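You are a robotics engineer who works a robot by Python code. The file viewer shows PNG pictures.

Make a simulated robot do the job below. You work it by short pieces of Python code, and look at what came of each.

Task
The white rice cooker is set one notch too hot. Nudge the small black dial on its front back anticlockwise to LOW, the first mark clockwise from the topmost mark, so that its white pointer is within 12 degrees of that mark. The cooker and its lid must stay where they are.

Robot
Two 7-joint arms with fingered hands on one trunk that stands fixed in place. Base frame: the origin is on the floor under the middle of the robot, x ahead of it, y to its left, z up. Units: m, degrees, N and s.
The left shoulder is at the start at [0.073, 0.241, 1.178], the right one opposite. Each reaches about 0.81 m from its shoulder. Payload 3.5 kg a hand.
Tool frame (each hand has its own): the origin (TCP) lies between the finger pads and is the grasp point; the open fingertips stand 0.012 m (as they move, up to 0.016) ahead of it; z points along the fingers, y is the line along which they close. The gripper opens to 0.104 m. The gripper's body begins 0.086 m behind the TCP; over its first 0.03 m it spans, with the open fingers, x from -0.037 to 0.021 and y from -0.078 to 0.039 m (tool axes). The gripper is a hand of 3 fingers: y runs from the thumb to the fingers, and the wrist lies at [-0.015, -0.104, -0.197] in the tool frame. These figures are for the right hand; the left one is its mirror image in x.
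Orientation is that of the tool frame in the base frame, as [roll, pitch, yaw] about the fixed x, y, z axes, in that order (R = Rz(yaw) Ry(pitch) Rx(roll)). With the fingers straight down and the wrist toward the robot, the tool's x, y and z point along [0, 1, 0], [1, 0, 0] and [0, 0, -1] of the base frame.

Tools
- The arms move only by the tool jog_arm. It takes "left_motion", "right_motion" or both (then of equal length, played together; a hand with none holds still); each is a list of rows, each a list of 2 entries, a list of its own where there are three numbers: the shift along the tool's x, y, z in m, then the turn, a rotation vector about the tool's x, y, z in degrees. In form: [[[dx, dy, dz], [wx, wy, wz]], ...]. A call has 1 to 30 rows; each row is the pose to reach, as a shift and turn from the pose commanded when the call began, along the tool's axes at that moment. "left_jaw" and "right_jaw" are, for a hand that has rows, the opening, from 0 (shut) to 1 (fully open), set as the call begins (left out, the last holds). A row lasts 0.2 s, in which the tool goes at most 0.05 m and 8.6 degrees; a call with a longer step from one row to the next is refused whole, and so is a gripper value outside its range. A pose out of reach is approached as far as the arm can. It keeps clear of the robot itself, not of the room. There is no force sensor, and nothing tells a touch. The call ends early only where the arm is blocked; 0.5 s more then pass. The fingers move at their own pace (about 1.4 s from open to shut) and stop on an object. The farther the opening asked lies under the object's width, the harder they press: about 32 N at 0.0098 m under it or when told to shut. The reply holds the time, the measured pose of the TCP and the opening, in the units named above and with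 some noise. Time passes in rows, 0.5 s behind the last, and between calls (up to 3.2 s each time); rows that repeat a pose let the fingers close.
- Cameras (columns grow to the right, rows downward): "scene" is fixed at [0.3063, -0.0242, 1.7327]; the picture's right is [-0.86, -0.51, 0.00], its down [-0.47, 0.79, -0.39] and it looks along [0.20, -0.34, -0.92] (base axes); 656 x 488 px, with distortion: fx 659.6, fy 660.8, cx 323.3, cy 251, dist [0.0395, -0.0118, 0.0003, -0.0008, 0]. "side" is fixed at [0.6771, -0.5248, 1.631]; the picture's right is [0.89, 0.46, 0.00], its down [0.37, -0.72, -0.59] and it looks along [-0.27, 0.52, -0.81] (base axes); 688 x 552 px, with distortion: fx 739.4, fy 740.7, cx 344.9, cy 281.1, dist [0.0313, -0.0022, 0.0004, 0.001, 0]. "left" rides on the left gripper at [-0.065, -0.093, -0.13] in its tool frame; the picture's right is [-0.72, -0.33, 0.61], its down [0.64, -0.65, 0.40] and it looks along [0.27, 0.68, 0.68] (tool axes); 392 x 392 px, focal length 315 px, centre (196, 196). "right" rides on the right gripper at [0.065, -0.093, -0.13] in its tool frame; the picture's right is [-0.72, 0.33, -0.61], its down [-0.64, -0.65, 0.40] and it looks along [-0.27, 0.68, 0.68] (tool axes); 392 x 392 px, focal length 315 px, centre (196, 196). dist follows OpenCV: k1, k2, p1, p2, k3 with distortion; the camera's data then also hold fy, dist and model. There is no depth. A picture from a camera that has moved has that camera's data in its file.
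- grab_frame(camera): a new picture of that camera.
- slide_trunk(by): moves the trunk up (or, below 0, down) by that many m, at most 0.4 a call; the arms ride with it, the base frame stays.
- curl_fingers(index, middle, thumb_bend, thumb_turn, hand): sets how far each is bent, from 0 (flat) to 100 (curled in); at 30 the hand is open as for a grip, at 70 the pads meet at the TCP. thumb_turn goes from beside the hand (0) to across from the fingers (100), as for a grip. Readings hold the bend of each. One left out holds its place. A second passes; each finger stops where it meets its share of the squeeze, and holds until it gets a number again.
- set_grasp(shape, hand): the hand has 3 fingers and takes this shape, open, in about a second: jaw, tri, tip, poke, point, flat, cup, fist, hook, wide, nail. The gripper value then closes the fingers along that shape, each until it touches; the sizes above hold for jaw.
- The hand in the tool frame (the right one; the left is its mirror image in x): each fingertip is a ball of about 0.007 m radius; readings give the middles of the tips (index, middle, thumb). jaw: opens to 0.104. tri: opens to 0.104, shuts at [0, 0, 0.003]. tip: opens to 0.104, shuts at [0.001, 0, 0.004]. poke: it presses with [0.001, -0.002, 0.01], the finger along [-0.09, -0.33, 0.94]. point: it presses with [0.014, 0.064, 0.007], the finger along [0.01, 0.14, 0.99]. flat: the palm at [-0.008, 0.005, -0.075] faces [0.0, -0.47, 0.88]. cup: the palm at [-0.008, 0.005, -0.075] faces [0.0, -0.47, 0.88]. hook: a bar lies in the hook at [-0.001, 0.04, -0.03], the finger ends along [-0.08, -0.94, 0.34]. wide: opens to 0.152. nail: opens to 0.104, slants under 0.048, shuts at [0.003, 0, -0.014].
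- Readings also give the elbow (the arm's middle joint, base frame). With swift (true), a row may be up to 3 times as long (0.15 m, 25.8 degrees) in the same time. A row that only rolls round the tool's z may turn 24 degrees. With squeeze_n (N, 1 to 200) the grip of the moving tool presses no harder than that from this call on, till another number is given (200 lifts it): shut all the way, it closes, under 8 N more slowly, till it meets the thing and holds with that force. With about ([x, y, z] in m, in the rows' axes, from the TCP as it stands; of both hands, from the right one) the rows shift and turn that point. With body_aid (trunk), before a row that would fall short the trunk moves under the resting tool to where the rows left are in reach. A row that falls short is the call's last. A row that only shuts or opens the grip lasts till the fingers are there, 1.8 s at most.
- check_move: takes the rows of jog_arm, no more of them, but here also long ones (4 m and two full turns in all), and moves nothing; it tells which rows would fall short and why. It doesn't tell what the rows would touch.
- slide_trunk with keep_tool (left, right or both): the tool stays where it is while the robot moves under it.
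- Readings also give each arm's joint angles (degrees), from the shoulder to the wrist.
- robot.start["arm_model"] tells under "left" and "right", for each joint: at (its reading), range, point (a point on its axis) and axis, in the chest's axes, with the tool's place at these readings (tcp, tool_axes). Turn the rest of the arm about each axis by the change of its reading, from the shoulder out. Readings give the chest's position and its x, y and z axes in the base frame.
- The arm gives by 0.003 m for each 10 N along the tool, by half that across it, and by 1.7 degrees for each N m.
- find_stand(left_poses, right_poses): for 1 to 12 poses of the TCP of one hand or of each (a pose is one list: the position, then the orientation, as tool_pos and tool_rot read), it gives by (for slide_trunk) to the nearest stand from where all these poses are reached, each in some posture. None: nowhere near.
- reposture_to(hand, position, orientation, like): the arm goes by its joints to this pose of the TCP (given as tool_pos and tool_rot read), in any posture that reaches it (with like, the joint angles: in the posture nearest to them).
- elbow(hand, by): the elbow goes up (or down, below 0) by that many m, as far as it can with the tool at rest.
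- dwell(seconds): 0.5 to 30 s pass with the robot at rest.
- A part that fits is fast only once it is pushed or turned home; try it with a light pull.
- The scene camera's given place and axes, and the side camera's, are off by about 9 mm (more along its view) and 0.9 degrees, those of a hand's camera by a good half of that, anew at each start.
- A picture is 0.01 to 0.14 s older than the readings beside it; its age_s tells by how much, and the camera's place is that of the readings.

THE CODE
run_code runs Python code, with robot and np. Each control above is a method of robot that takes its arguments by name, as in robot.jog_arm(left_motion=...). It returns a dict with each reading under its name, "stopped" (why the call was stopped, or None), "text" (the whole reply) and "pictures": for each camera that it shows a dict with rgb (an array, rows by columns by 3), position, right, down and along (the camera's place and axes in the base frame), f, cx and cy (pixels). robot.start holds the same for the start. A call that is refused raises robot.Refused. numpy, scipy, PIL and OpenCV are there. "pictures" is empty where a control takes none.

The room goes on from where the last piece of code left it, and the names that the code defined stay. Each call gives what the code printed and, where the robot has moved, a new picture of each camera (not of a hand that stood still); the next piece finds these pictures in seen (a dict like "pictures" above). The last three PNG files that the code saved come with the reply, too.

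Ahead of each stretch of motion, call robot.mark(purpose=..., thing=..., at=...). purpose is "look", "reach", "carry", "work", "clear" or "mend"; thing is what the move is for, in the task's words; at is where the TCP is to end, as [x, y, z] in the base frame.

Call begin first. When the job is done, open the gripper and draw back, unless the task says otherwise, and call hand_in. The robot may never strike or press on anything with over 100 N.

Request:
begin()

```text
The code runs in /workdir/runs/start0.
time: 0.0
left_tool_pos: [0.5669, 0.0314, 1.1824]
left_tool_rot: [-180.0, 0.0, 90.0]
left_finger_gap: 0.1034
left_shape: jaw
left_bend: [30.0, 30.0, 30.0, 97.0]
left_fingertips: [[-0.0061, 0.0583, 0.003], [0.0111, 0.0588, 0.0042], [0.0002, -0.0596, 0.0018]]
left_joint angles: [97.3, 2.9, -45.3, 80.8, 39.9, -115.2, 50.0]
left_elbow: [0.3781, 0.2353, 1.193]
right_tool_pos: [0.3506, -0.3581, 1.1452]
right_tool_rot: [-180.0, 0.0, 90.0]
right_finger_gap: 0.1035
right_shape: jaw
right_bend: [30.0, 30.0, 30.0, 97.0]
right_fingertips: [[0.0056, 0.0576, 0.0027], [-0.0111, 0.0588, 0.0036], [-0.0004, -0.0589, 0.0018]]
right_joint angles: [47.3, 121.4, -12.5, 135.5, 106.9, -61.4, 37.2]
right_elbow: [-0.0023, -0.5038, 1.3154]
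trunk travel left (down, up): [-0.275, 0.479]
chest position: [0.053, 0.0002, 1.1808]
chest axes: [[0.989, -0.0004, -0.1482], [0.0004, 1.0, 0.0], [0.1482, -0.0001, 0.989]]
at 0 s; pictures: scene, right, left, side
```

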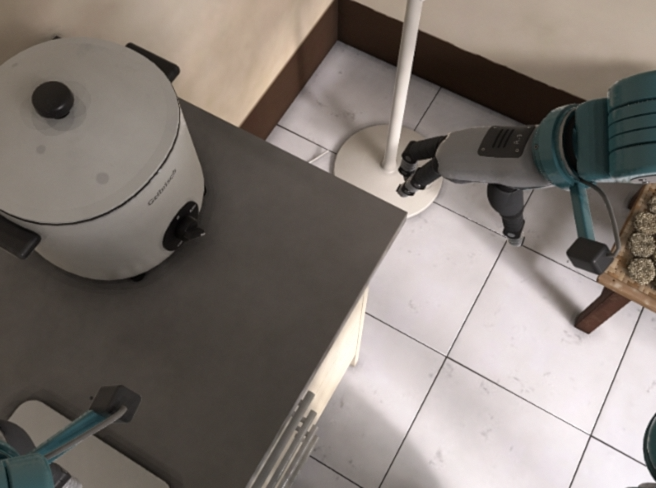

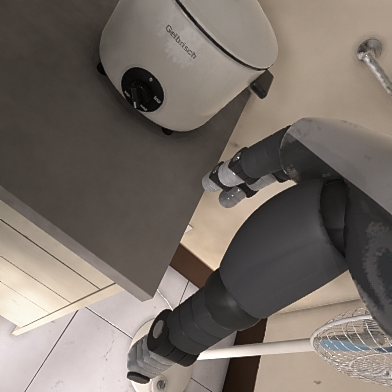

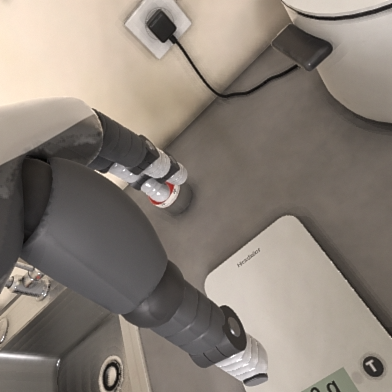

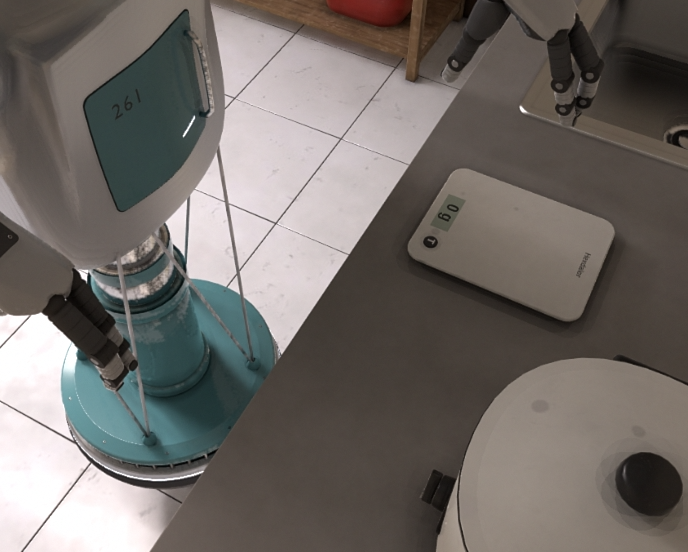

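```python
import numpy as np, cv2
from PIL import Image
S=robot.start
print(S.keys())
for k,p in S['pictures'].items():
    print(k,{a:(b if a!='rgb' else b.shape) for a,b in p.items()})
def crop(p,x0,y0,x1,y1,s,name,gain=1.0):
    im=p['rgb'][y0:y1,x0:x1]
    im=cv2.resize(im,None,fx=s,fy=s,interpolation=cv2.INTER_CUBIC)
    im=(255*(np.clip(im/255.*gain,0,1))**0.7).astype(np.uint8)
    Image.fromarray(im).save(name)
P=S['pictures']
crop(P['scene'],140,180,230,270,10,'a.png',1.5)
crop(P['right'],105,50,185,130,11,'b.png',1.5)
crop(P['side'],400,440,490,540,9,'c.png',1.5)
print(S['arm_model'])
```

```text
dict_keys(['stopped', 'text', 'time', 'left_tool_pos', 'left_tool_rot', 'left_finger_gap', 'left_shape', 'left_bend', 'left_fingertips', 'left_joint angles', 'left_elbow', 'right_tool_pos', 'right_tool_rot', 'right_finger_gap', 'right_shape', 'right_bend', 'right_fingertips', 'right_joint angles', 'right_elbow', 'trunk travel left (down, up)', 'chest position', 'chest axes', 'pictures', 'arm_model'])
scene {'position': array([ 0.3063, -0.0242,  1.7327]), 'right': array([-0.858 , -0.5137,  0.    ]), 'down': array([-0.4729,  0.7898, -0.3906]), 'along': array([ 0.2006, -0.3351, -0.9206]), 'f': 659.6, 'cx': 323.3, 'cy': 251.0, 'fy': 660.8, 'dist': array([ 0.0395, -0.0118,  0.0003, -0.0008,  0.    ]), 'model': 'radial', 'age_s': 0.105, 'rgb': (488, 656, 3)}
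right {'position': array([ 0.2573, -0.2942,  1.2757]), 'right': array([ 0.3246, -0.7197,  0.6137]), 'down': array([-0.6532, -0.6398, -0.4048]), 'along': array([ 0.6841, -0.2695, -0.6779]), 'f': 314.8, 'cx': 196.0, 'cy': 196.0, 'age_s': 0.036, 'rgb': (392, 392, 3)}
left {'position': array([ 0.4733, -0.0346,  1.3137]), 'right': array([-0.3278, -0.7186, -0.6132]), 'down': array([-0.6532,  0.6414, -0.4023]), 'along': array([ 0.6825,  0.2687, -0.6797]), 'f': 314.8, 'cx': 196.0, 'cy': 196.0, 'age_s': 0.05, 'rgb': (392, 392, 3)}
side {'position': array([ 0.6771, -0.5248,  1.631 ]), 'right': array([0.8865, 0.4627, 0.    ]), 'down': array([ 0.3747, -0.7179, -0.5867]), 'along': array([-0.2715,  0.5202, -0.8098]), 'f': 739.4, 'cx': 344.9, 'cy': 281.1, 'fy': 740.7, 'dist': array([ 0.0313, -0.0022,  0.0004,  0.001 ,  0.    ]), 'model': 'radial', 'age_s': 0.102, 'rgb': (552, 688, 3)}
{'left': {'at': [97.33, 2.87, -45.33, 80.82, 39.93, -115.17, 49.97], 'range': [[-66.0, 170.0], [-23.0, 147.0], [-147.0, 147.0], [2.0, 144.0], [-164.0, 164.0], [-115.0, 115.0], [-172.0, 172.0]], 'point': [[0.02, 0.1735, 0.0], [0.02, 0.2405, 0.0], [0.1096, 0.245, 0.0115], [0.3172, 0.2352, 0.0586], [0.3548, 0.1781, 0.1225], [0.3746, 0.0469, 0.2575], [0.4138, 0.0469, 0.219]], 'axis': [[0.0, -1.0, 0.0], [-0.1276, 0.0, 0.9918], [-0.9906, -0.0501, -0.1274], [0.1257, -0.7021, -0.7009], [-0.1044, 0.6932, -0.7131], [-0.5368, -0.6429, -0.5464], [-0.7133, 0.0, 0.7008]], 'slides': [False, False, False, False, False, False, False], 'tcp': [0.5071, 0.0318, 0.0779], 'tool_axes': [[0.0003, 1.0, 0.0002], [0.989, -0.0003, 0.1479], [0.1479, 0.0002, -0.989]]}, 'right': {'at': [47.33, 121.43, -12.48, 135.53, 106.92, -61.36, 37.17], 'range': [[-66.0, 170.0], [-23.0, 147.0], [-147.0, 147.0], [2.0, 144.0], [-164.0, 164.0], [-115.0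, 115.0], [-172.0, 172.0]], 'point': [[0.02, -0.1735, 0.0], [0.02, -0.2405, 0.0], [-0.0147, -0.3177, 0.032], [-0.0727, -0.5011, 0.1236], [0.0101, -0.4734, 0.1574], [0.1676, -0.3731, 0.1883], [0.2068, -0.3731, 0.1498]], 'axis': [[0.0, -1.0, 0.0], [-0.6778, 0.0, -0.7352], [-0.3834, -0.8533, 0.3534], [-0.4661, 0.5091, 0.7236], [0.8322, 0.5299, 0.1632], [0.423, -0.797, 0.4311], [0.7136, -0.0002, -0.7006]], 'slides': [False, False, False, False, False, False, False], 'tcp': [0.3001, -0.358, 0.0087], 'tool_axes': [[0.0004, 1.0, 0.0001], [0.989, -0.0004, 0.1482], [0.1482, 0.0, -0.989]]}}
at 0 s; pictures: a.png, b.png, c.png
```

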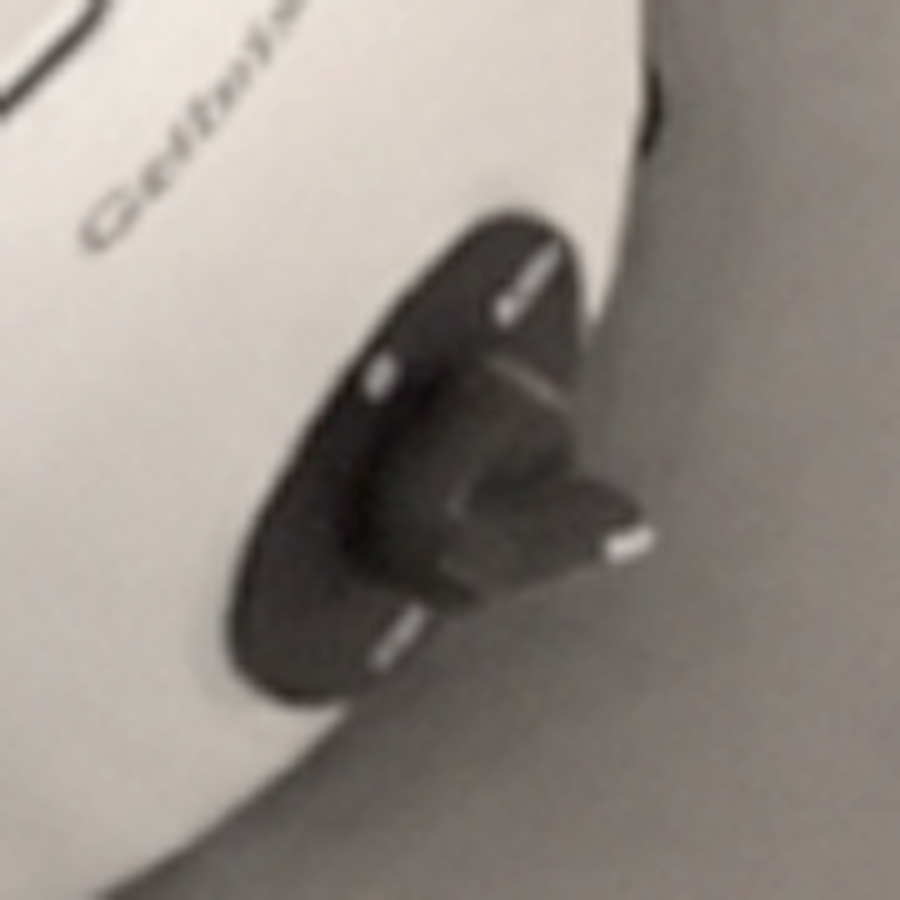

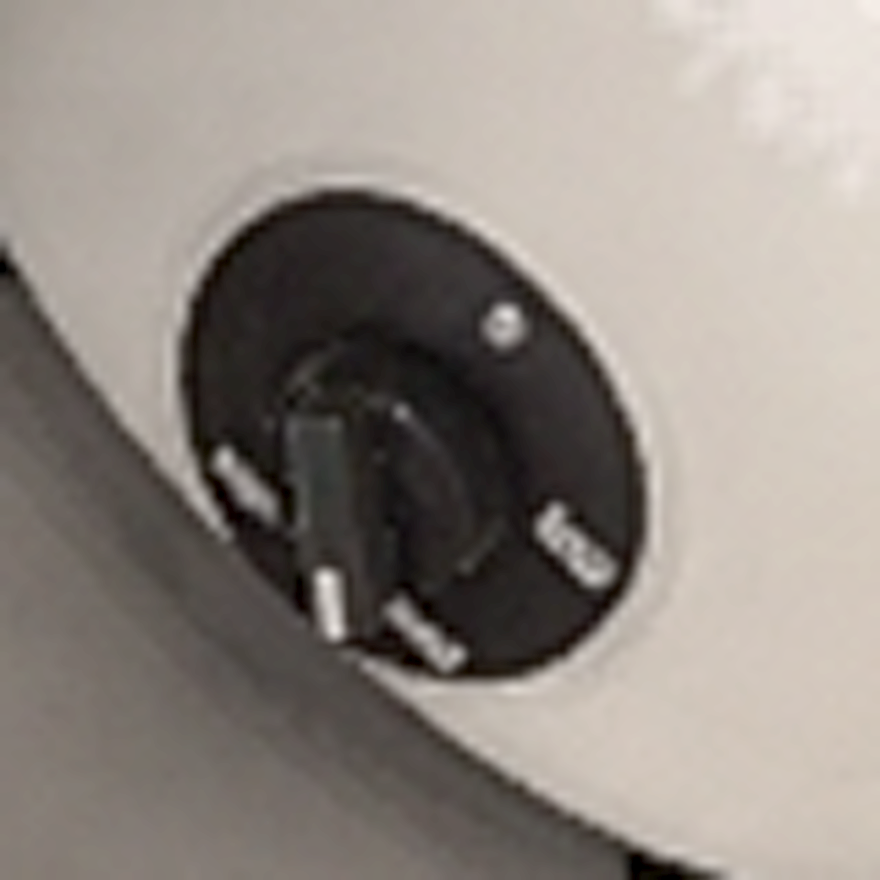

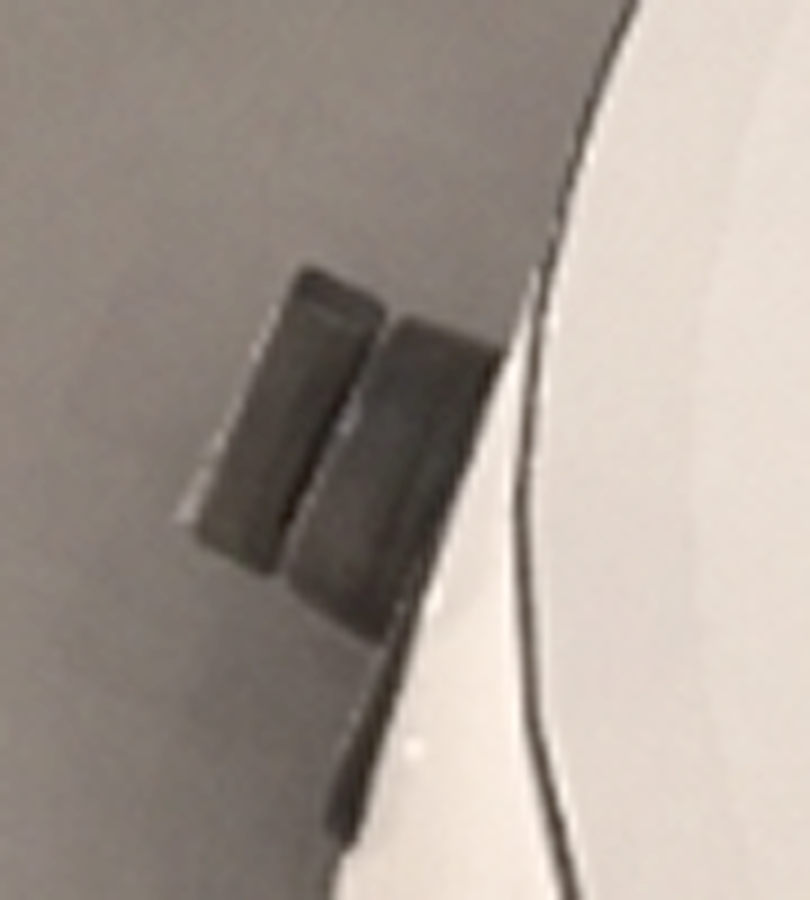

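```python
from scipy.spatial.transform import Rotation as Rot
from scipy.optimize import least_squares
def avg(cam,n=8):
    fs=[robot.grab_frame(camera=cam) for _ in range(n)]
    ps=[f['pictures'][cam] for f in fs]
    p=dict(ps[-1]); p['rgb']=np.mean([q['rgb'].astype(float) for q in ps],0)
    for k in ['position','right','down','along']:
        p[k]=np.mean([q[k] for q in ps],0)
    return p
def proj(p,X):
    X=np.atleast_2d(X)-p['position']
    x=X@p['right']/(X@p['along']); y=X@p['down']/(X@p['along'])
    if 'dist' in p:
        k1,k2,p1,p2,k3=p['dist']; r2=x*x+y*y
        g=1+k1*r2+k2*r2**2+k3*r2**3
        x,y=x*g+2*p1*x*y+p2*(r2+2*x*x), y*g+p1*(r2+2*y*y)+2*p2*x*y
    return np.c_[p['cx']+p['f']*x,p['cy']+p.get('fy',p['f'])*y]
def ray(p,uv):
    K=np.array([[p['f'],0,p['cx']],[0,p.get('fy',p['f']),p['cy']],[0,0,1]])
    x,y=cv2.undistortPoints(np.array([[uv]],float),K,np.array(p.get('dist',np.zeros(5)),float))[0,0]
    d=x*p['right']+y*p['down']+p['along']; return d/np.linalg.norm(d)
def tri(obs):
    A=np.zeros((3,3));b=np.zeros(3)
    for p,uv in obs:
        d=ray(p,uv);M=np.eye(3)-np.outer(d,d);A+=M;b+=M@p['position']
    X=np.linalg.solve(A,b)
    return X,[np.round(proj(p,X)[0]-uv,1) for p,uv in obs]
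A={c:avg(c) for c in ['scene','right','side','left']}
crop(A['scene'],140,180,230,270,10,'a.png',2)
crop(A['right'],105,50,185,130,11,'b.png',2)
crop(A['side'],400,440,490,540,9,'c.png',2)
def cs(x,y): return (140+(x+.5)/10-.5,180+(y+.5)/10-.5)
def cr(x,y): return (105+(x+.5)/11-.5,50+(y+.5)/11-.5)
def cd(x,y): return (400+(x+.5)/9-.5,440+(y+.5)/9-.5)
for n,a,b in [('0',(380,375),(505,325)),('low',(527,283),(573,548)),('high',(398,637),(245,485)),('ptr',(630,541),(329,603))]:
    print(n,tri([(A['scene'],cs(*a)),(A['right'],cr(*b))]))
print(tri([(A['scene'],cs(630,541)),(A['right'],cr(329,603)),(A['side'],cd(200,490))]))
```

```text
0 (array([ 0.65383776, -0.25158529,  0.99028162]), [array([ 1.1, -9.1]), array([-8. , -1.7])])
low (array([ 0.65284072, -0.27678217,  0.97292144]), [array([ 1.3, -8.5]), array([-7.4, -1.5])])
high (array([ 0.65381988, -0.23695581,  0.93935483]), [array([ 0.6, -9.3]), array([-8.2, -1.4])])
ptr (array([ 0.62783598, -0.25821156,  0.95664868]), [array([ 0.8, -8.7]), array([-7.9, -1.4])])
(array([ 0.62977311, -0.26316336,  0.94988408]), [array([  2.6, -10.1]), array([-6.8,  3.2]), array([ 7., -7.])])
at 0 s; pictures: a.png, b.png, c.png
```

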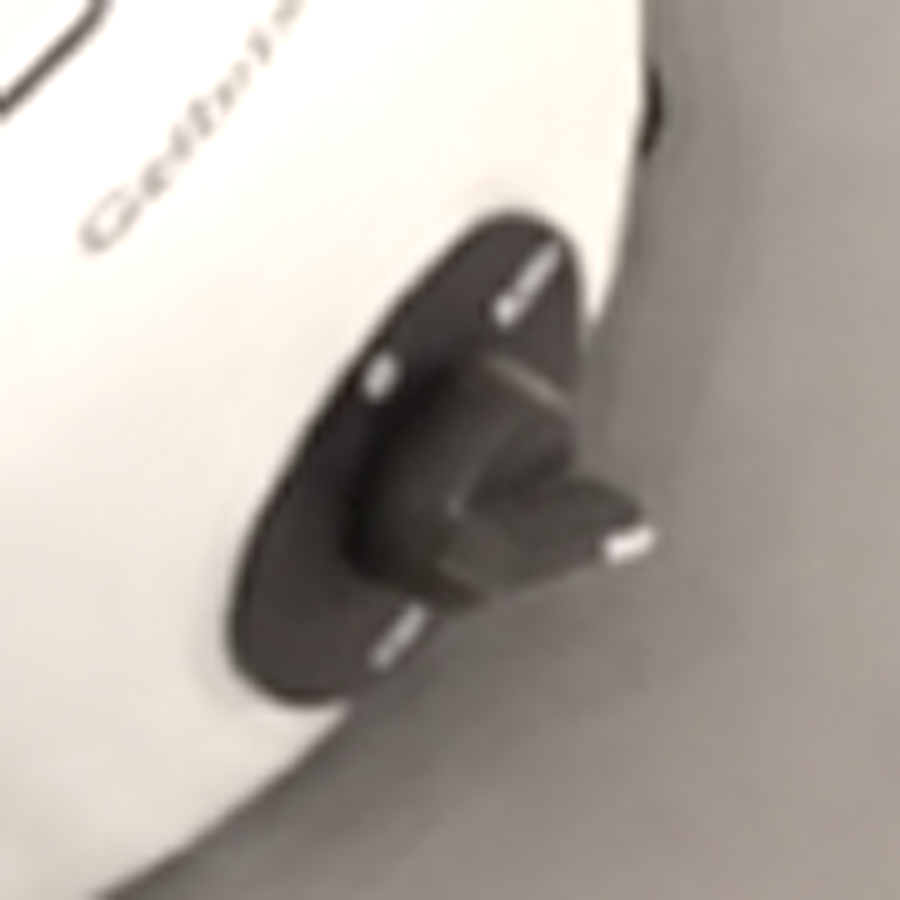

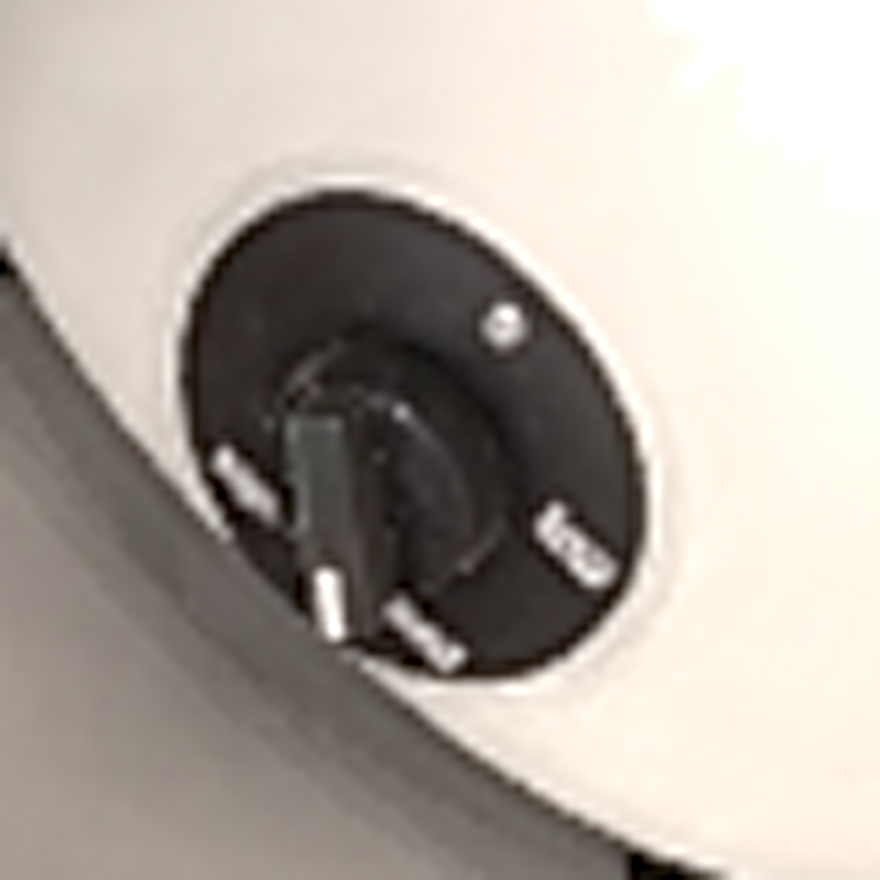

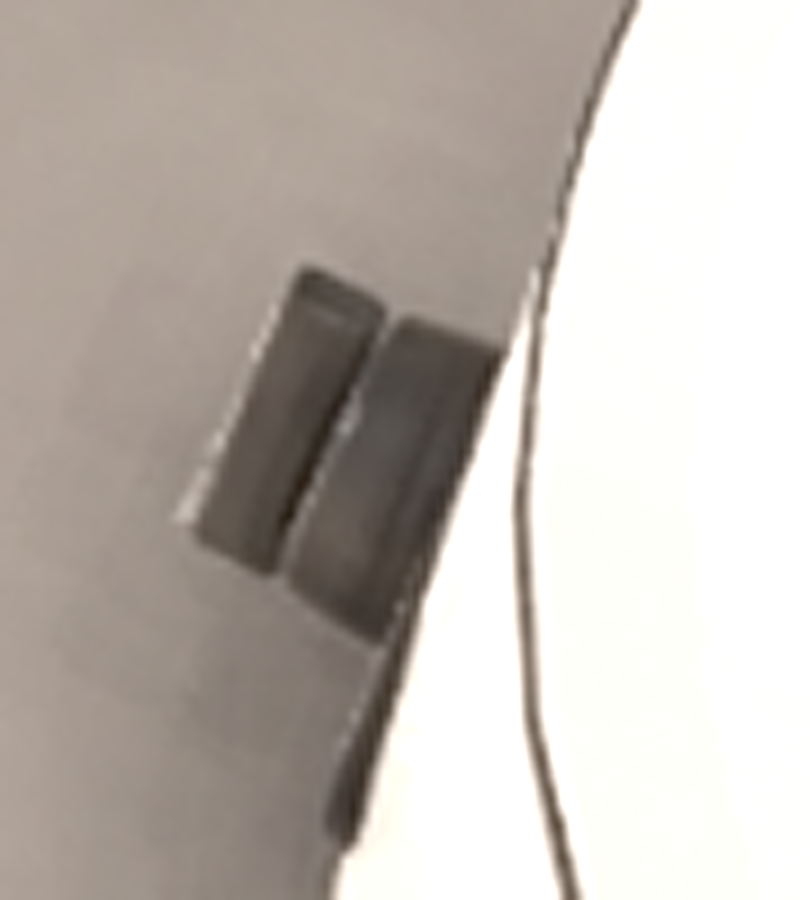

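```python
def pose(r,h):
    return np.array(r[h+'_tool_pos']),Rot.from_euler('xyz',r[h+'_tool_rot'],degrees=True).as_matrix()
def tips(r,h):
    p,R=pose(r,h); return p+np.array(r[h+'_fingertips'])@R.T
def show(p,box,s,name,pts=(),gain=1.3,grid=10):
    x0,y0,x1,y1=box
    im=cv2.resize(p['rgb'][y0:y1,x0:x1].astype(np.float32),None,fx=s,fy=s,interpolation=cv2.INTER_CUBIC)
    im=np.ascontiguousarray((255*(np.clip(im/255.*gain,0,1))**0.7).astype(np.uint8))
    for u in range((x0//grid+1)*grid,x1,grid):
        X=int((u-x0+.5)*s-.5); cv2.line(im,(X,0),(X,8),(255,255,0),1); cv2.putText(im,str(u),(X-12,20),0,0.35,(255,255,0),1)
    for v in range((y0//grid+1)*grid,y1,grid):
        Y=int((v-y0+.5)*s-.5); cv2.line(im,(0,Y),(8,Y),(255,255,0),1); cv2.putText(im,str(v),(10,Y+4),0,0.35,(255,255,0),1)
    for q in pts:
        cv2.circle(im,(int(round((q[0]-x0+.5)*s-.5)),int(round((q[1]-y0+.5)*s-.5))),2,(255,0,0),-1)
    Image.fromarray(im).save(name)
    return im
TR=tips(S,'right');TL=tips(S,'left')
print(proj(A['scene'],TR),proj(A['side'],TR),proj(A['side'],TL),proj(A['right'],TR))
show(A['scene'],(380,120,550,260),6,'a.png',proj(A['scene'],TR))
show(A['side'],(420,0,620,140),5,'b.png',proj(A['side'],TL))
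show(A['right'],(0,0,392,392),3,'c.png',proj(A['right'],TR),grid=20)
```

```text
[[402.85731009 175.47971812]
 [409.4191897  163.17025118]
 [510.27247118 223.61776736]] [[134.31090442 363.79558872]
 [122.0628187  382.60042452]
 [  9.22392853 309.47483958]] [[577.69470395 114.12751892]
 [583.6574102  103.86572891]
 [458.24257053  70.14407978]] [[209.83510473 184.94465633]
 [226.79960521 200.26758783]
 [138.73096446 370.15920757]]
at 0 s; pictures: a.png, b.png, c.png
```

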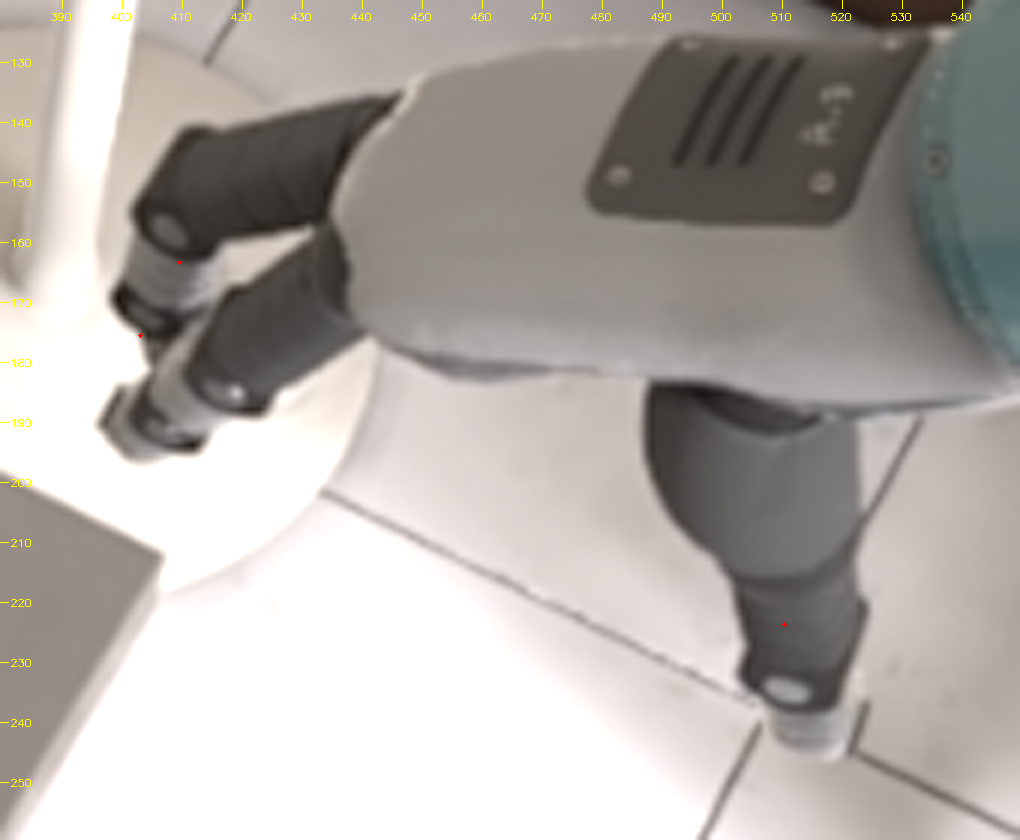

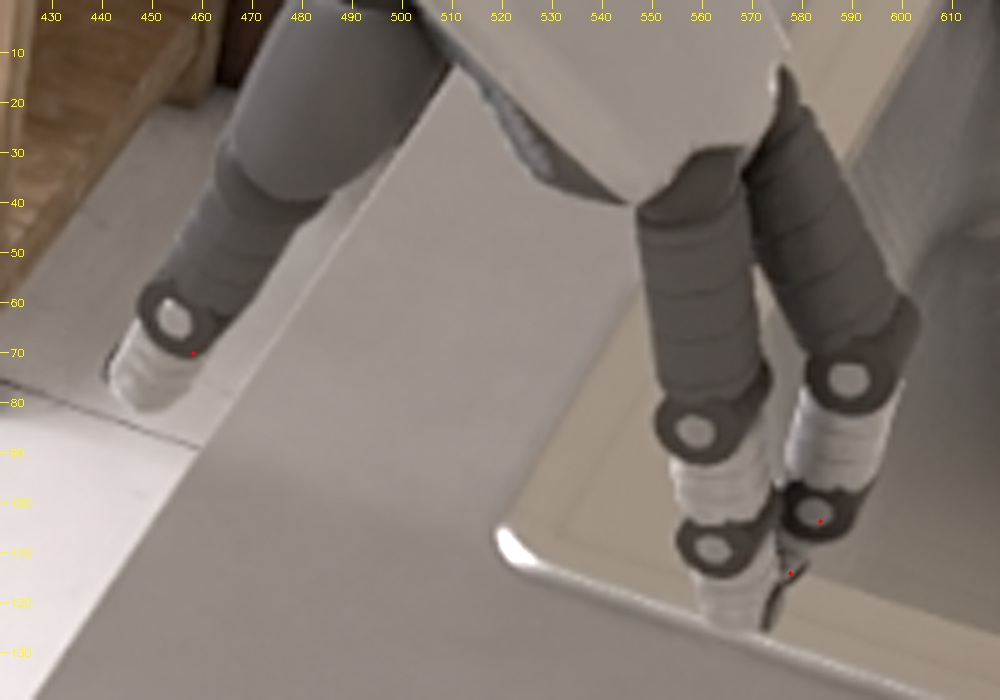

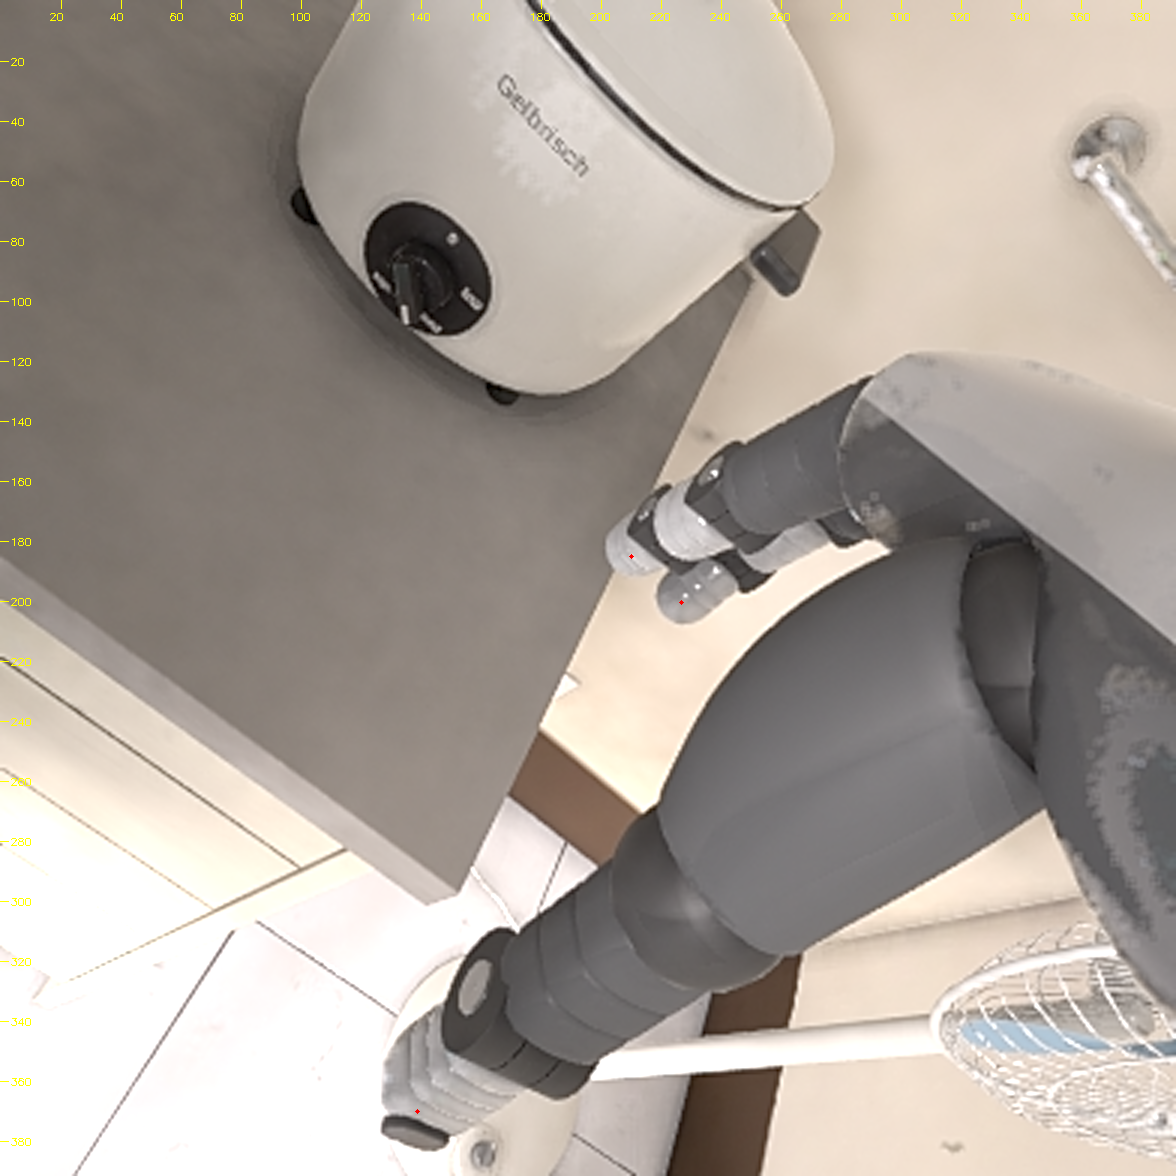

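```python
show(A['side'],(40,270,170,410),7,'a.png',proj(A['side'],TR))
show(A['scene'],(0,0,656,488),2,'b.png',grid=20)
show(A['left'],(0,0,392,392),3,'c.png',proj(A['left'],TL),grid=20)
```

```text
at 0 s; pictures: a.png, b.png, c.png
```

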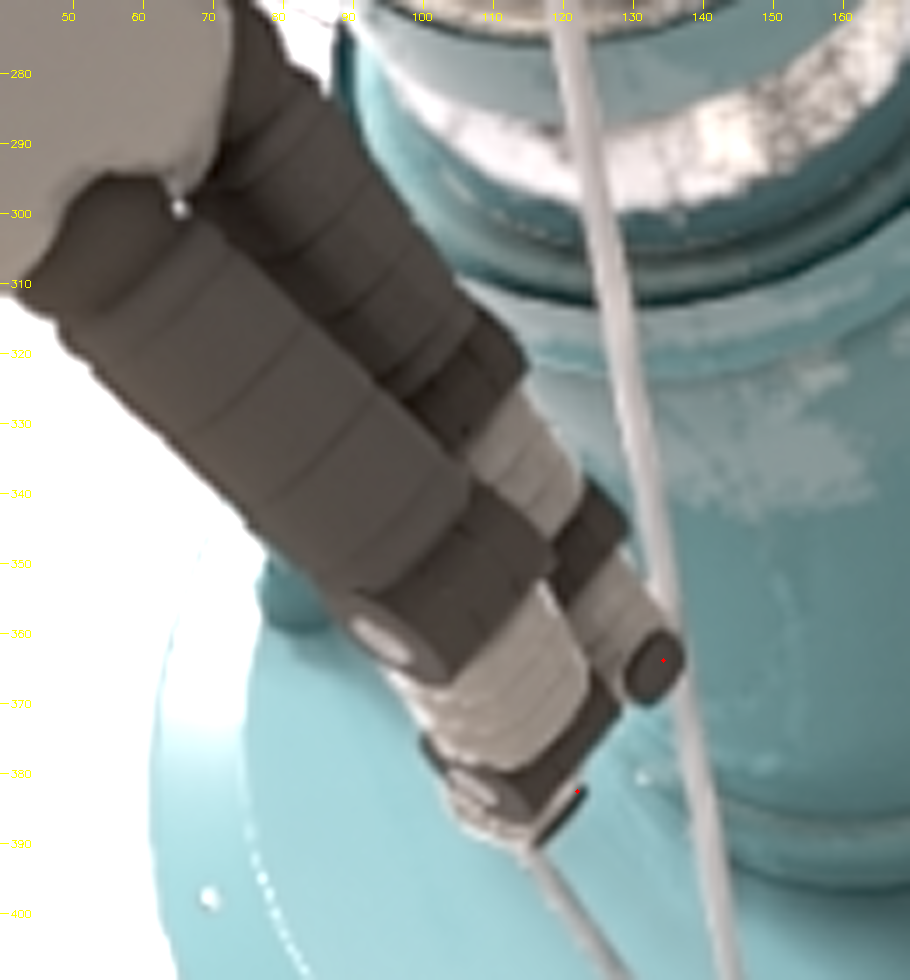

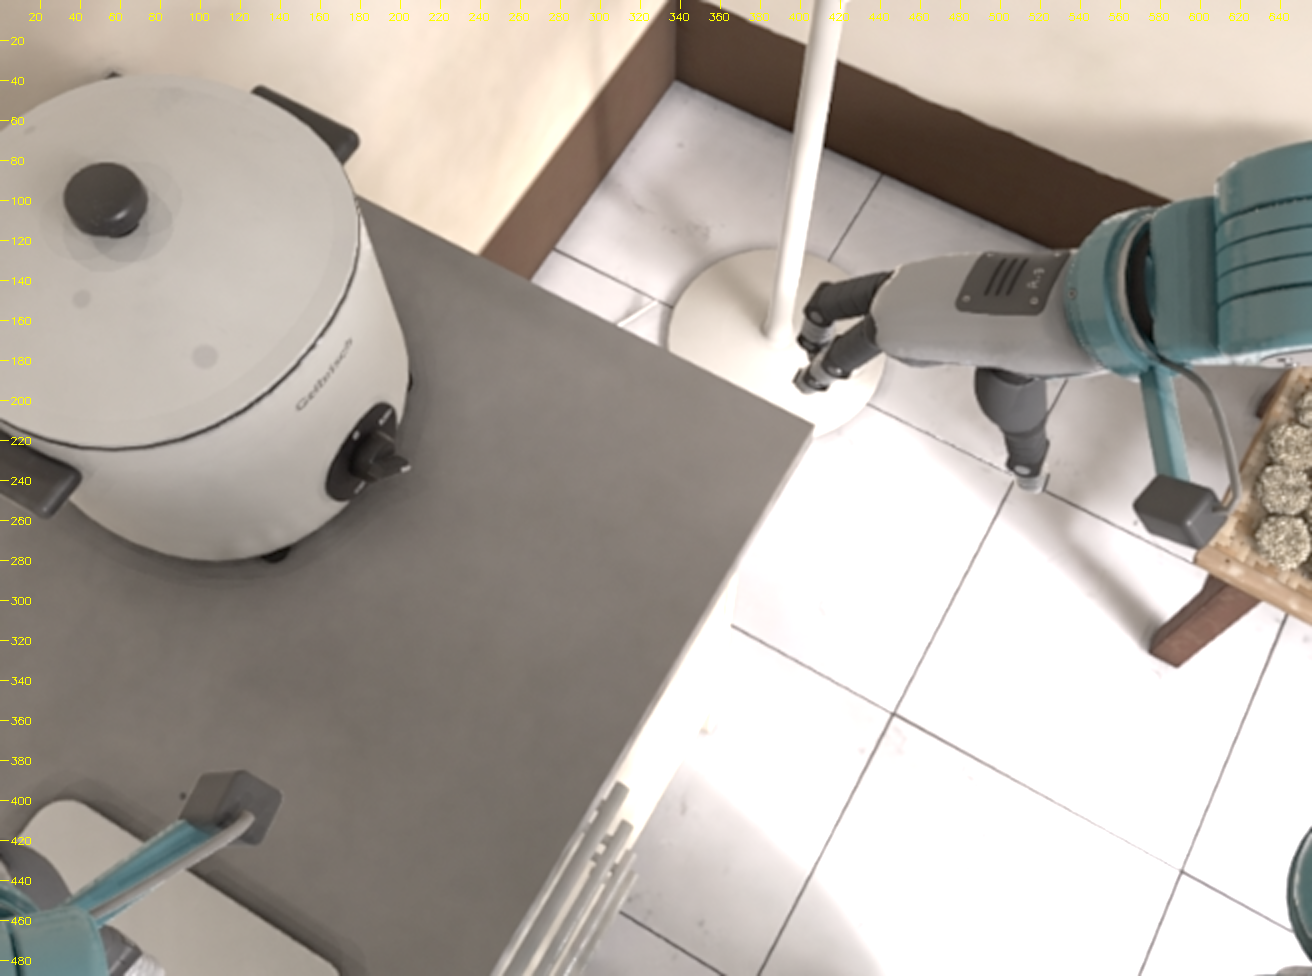

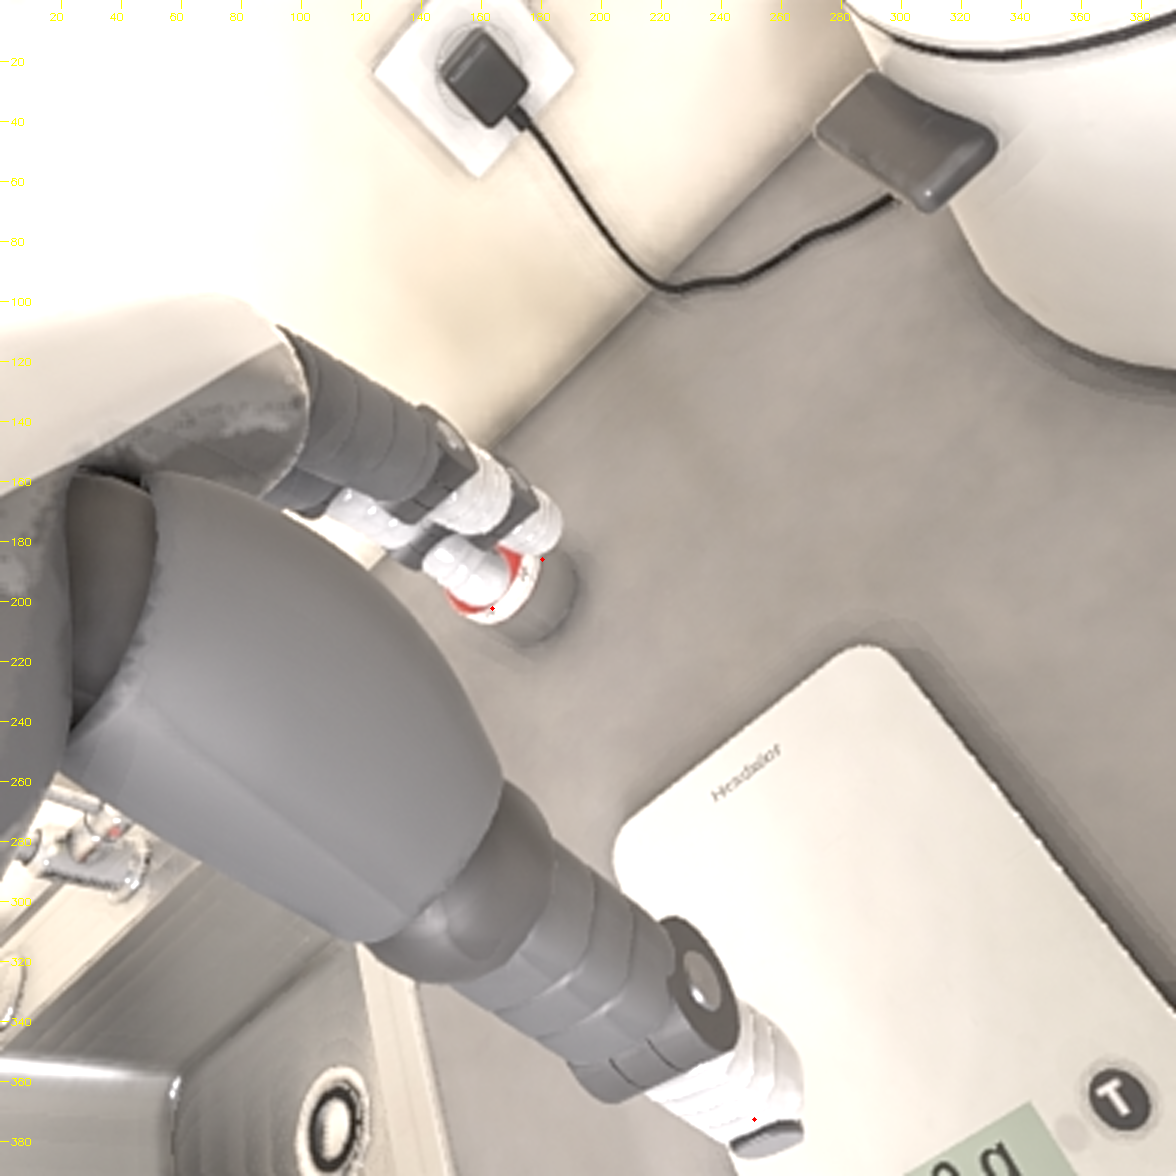

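```python
def adj(p,d):
    # d: shift (cam axes), rotvec (cam axes, rad)
    M=np.c_[p['right'],p['down'],p['along']]
    U,_,Vt=np.linalg.svd(M);M=U@Vt
    M2=M@Rot.from_rotvec(d[3:]).as_matrix()
    q=dict(p);q['position']=p['position']+M@d[:3];q['right'],q['down'],q['along']=M2.T
    return q
cams=['scene','side','right','left']
known=[('scene',TR[0],(404.5,189.5),2),('scene',TR[1],(411,177),3),('scene',TR[2],(514.5,239),2),
('side',TR[0],(127.5,364),2),('side',TR[1],(113.5,382),2),('side',TL[2],(449.5,75.5),1.5),('side',TL[0],(567,120.5),1.5),
('right',TR[0],(210.5,183),1.5),('right',TR[1],(227.5,199),1.5),('right',TR[2],(141,366),3),
('left',TL[0],(179,176),1.5),('left',TL[1],(161,193),1.5),('left',TL[2],(253,365),3)]
free={'0':[('scene',cs(380,375)),('right',cr(505,325))],
'low':[('scene',cs(527,283)),('right',cr(573,548))],
'high':[('scene',cs(398,637)),('right',cr(245,485))],
'ptr':[('scene',cs(630,541)),('right',cr(329,603)),('side',cd(197,497))],
'corner':[('scene',(406.5,212.3)),('right',(153,296.5))],
'st1':[('scene',(102.3,177.5)),('side',(540,406))],
'st2':[('scene',(40.3,149)),('side',(639,432))],
'T':[('left',(372.5,365.5)),('side',(430,242))],
'txt':[('left',(248,257)),('side',(583,265))],
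'G':[('scene',(150,203.5)),('right',(168.5,28.5))],
}
names=list(free)
X0=np.array([tri([(A[c],uv) for c,uv in free[n]])[0] for n in names])
sig={'scene':[.006,.006,.01,.011,.011,.011],'side':[.006,.006,.01,.011,.011,.011],'right':[.003,.003,.005,.006,.006,.006],'left':[.003,.003,.005,.006,.006,.006]}
def res(v):
    C={c:adj(A[c],v[6*i:6*i+6]) for i,c in enumerate(cams)}
    X=v[24:].reshape(-1,3);r=[]
    for i,c in enumerate(cams): r+=list(v[6*i:6*i+6]/sig[c])
    for c,P3,uv,s in known: r+=list((proj(C[c],P3)[0]-uv)/s)
    for j,n in enumerate(names):
        for c,uv in free[n]: r+=list((proj(C[c],X[j])[0]-uv)/0.8)
    r.append((X[names.index('T')][2]-X[names.index('txt')][2])/0.002)
    return np.array(r)
o=least_squares(res,np.r_[np.zeros(24),X0.ravel()],x_scale=0.01)
print(o.cost,np.round(o.fun,1))
D0={c:o.x[6*i:6*i+6] for i,c in enumerate(cams)}
for c in cams: print(c,np.round(D0[c][:3]*1000,1),np.round(np.degrees(D0[c][3:]),2))
cov=np.linalg.inv(o.jac.T@o.jac)
XF=dict(zip(names,o.x[24:].reshape(-1,3)))
for j,n in enumerate(names): print(n,np.round(XF[n],4),np.round(np.sqrt(np.diag(cov)[24+3*j:27+3*j])*1000,1))
C={c:adj(A[c],D0[c]) for c in cams}
```

```text
10.952459195820488 [-0.1 -1.4  0.9  1.2 -0.1  1.4  0.2 -0.2 -0.7  0.1  1.  -0.8 -0.3  0.2
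 -0.1 -0.5  0.  -1.   0.   1.7  0.8 -0.7  0.6  0.2 -0.1  0.7 -0.1  0.4
 -0.2 -0.4 -0.8 -0.1  0.   0.2  0.2  0.2 -0.1  0.2  0.3  0.1  0.2 -0.3
 -0.3  0.  -0.2  0.4  0.5  0.4 -0.5 -0.3 -0.   0.2  0.2  0.  -0.1  0.4
  0.5  0.1  0.  -0.1 -0.1 -0.   0.   0.2  0.5  0.4  0.2 -0.2 -0.   0.
  0.   0.  -0.  -0.  -0.   0.   0.1  0.   0.1 -0.  -0.   0.2  0.2  0.3
  0.2 -0.3  0.  -0.3  0.1 -1.1 -1.3 -0.2  0.4]
scene [-0.7 -8.5  8.7] [ 0.78 -0.07  0.88]
side [ 1.  -1.2 -6.5] [ 0.08  0.63 -0.52]
right [-0.8  0.6 -0.7] [-0.19  0.01 -0.33]
left [0.1 5.1 4.2] [-0.25  0.2   0.07]
0 [ 0.6621 -0.2613  0.9887] [2.6 1.5 3.3]
low [ 0.6618 -0.287   0.9705] [2.7 1.6 3.6]
high [ 0.6622 -0.247   0.9373] [2.8 1.6 3.9]
ptr [ 0.6366 -0.2685  0.9537] [1.6 1.2 2.7]
corner [ 0.4263 -0.4444  0.9219] [2.7 3.5 7.3]
st1 [ 0.6994 -0.2214  1.1142] [1.4 1.6 2.5]
st2 [ 0.7708 -0.2131  1.1248] [1.6 1.8 2.9]
T [0.5153 0.0342 0.9307] [1.4 2.1 3.7]
txt [0.6912 0.0901 0.9299] [2.  2.5 3.6]
G [ 0.6652 -0.2384  1.0619] [2.4 1.5 2.7]
at 0 s; pictures: none, as the robot has not moved
```

```python
def frame(yaw,pit=0):
    a=np.array([np.cos(yaw)*np.cos(pit),np.sin(yaw)*np.cos(pit),-np.sin(pit)]) # into the cooker
    rt=np.array([np.sin(yaw),-np.cos(yaw),0]); up=np.cross(rt,a)
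    return a,rt,up
def dp(c,fr,r,th,h):
    a,rt,up=fr; th=np.atleast_1d(th)
    return c+r*(np.sin(th)[:,None]*rt+np.cos(th)[:,None]*up)-h*a
edge={'right':[cr(*q) for q in [(345,190),(450,222),(560,310),(625,410),(648,505),(620,605),(540,665),(460,683),(200,290),(180,375),(190,460),(260,215)]],
'scene':[cs(*q) for q in [(515,209),(565,235),(582,300),(440,258),(350,355),(270,475),(228,590),(235,665),(300,706)]]}
marks={'right':{'0':cr(505,325),'low':cr(573,548),'med':cr(424,637),'high':cr(245,485)},'scene':{'0':cs(380,375),'low':cs(527,283),'high':cs(398,637)}}
ptr={'right':[cr(324,570),cr(335,638)],'scene':[cs(607,549),cs(653,534)]}
TH=np.linspace(0,2*np.pi,721)
def res2(v,ret=False):
    c=v[:3];fr=frame(v[3],v[4]);R,rm=v[5:7];ths=dict(zip(['0','low','med','high'],v[7:11]));tp,hp,r0,r1=v[11:15]
    r=[]
    for cam in ['right','scene']:
        cur=proj(C[cam],dp(c,fr,R,TH,0))
        for q in edge[cam]: r.append(np.min(np.linalg.norm(cur-q,axis=1)))
        for n,q in marks[cam].items(): r+=list(proj(C[cam],dp(c,fr,rm,ths[n],0))[0]-q)
        for rr,q in zip((r0,r1),ptr[cam]): r+=list(proj(C[cam],dp(c,fr,rr,tp,hp))[0]-q)
    return np.array(r)
v0=np.r_[0.662,-0.261,0.962,0,0,0.036,0.027,np.radians([0,70,140,210,140]),0.025,0.008,0.017]
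o2=least_squares(res2,v0,x_scale=0.01)
v=o2.x;print(np.round(o2.fun,1));print(np.round(v[:3],4),np.degrees(v[3:5]),v[5:7],np.degrees(v[7:12]),v[12:])
c0=v[:3];fr0=frame(v[3],v[4])
def model_pts(c,fr,tp,R=0.036,rk=0.0175,hk=0.014,hp=0.025,w=0.0035,L=0.0175):
    t=np.linspace(0,2*np.pi,48,endpoint=False)
    a,rt,up=fr;u=np.sin(tp)*rt+np.cos(tp)*up;n=np.cos(tp)*rt-np.sin(tp)*up
    pts=[dp(c,fr,R,t,0),dp(c,fr,rk,t,hk)]
    for s in (-1,1):
        pts.append(c-hp*a+s*w*n+np.linspace(-L,L,8)[:,None]*u)
    return np.vstack(pts)
M=model_pts(c0,fr0,v[11],R=v[5],hp=v[12])
show(A['scene'],(140,180,230,270),10,'a.png',proj(C['scene'],M),2)
show(A['right'],(105,50,185,130),11,'b.png',proj(C['right'],M),2)
show(A['side'],(400,440,490,540),9,'c.png',proj(C['side'],M),2);
```

```text
[ 0.1  0.5  0.5  0.2  0.7  0.1  1.   0.6  0.5  0.1  0.2  0.1  0.6 -0.1
  0.5  0.4  0.1 -0.3  0.5 -0.1  0.   0.1  0.4  0.2  1.4  0.3  0.4  0.1
  0.5  0.4  1.1  0.6  0.6 -1.  -0.4 -0.5  0.1 -0.6 -0.7  0.1  0.5 -0.3
  0.1]
[ 0.6636 -0.2613  0.9607] [-1.40929913  0.73302686] [0.03554922 0.02746072] [  0.41318224  71.85812705 140.2106691  210.4259947  134.18883655] [0.026622   0.00565052 0.01554634]
at 0 s; pictures: a.png, b.png, c.png
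```

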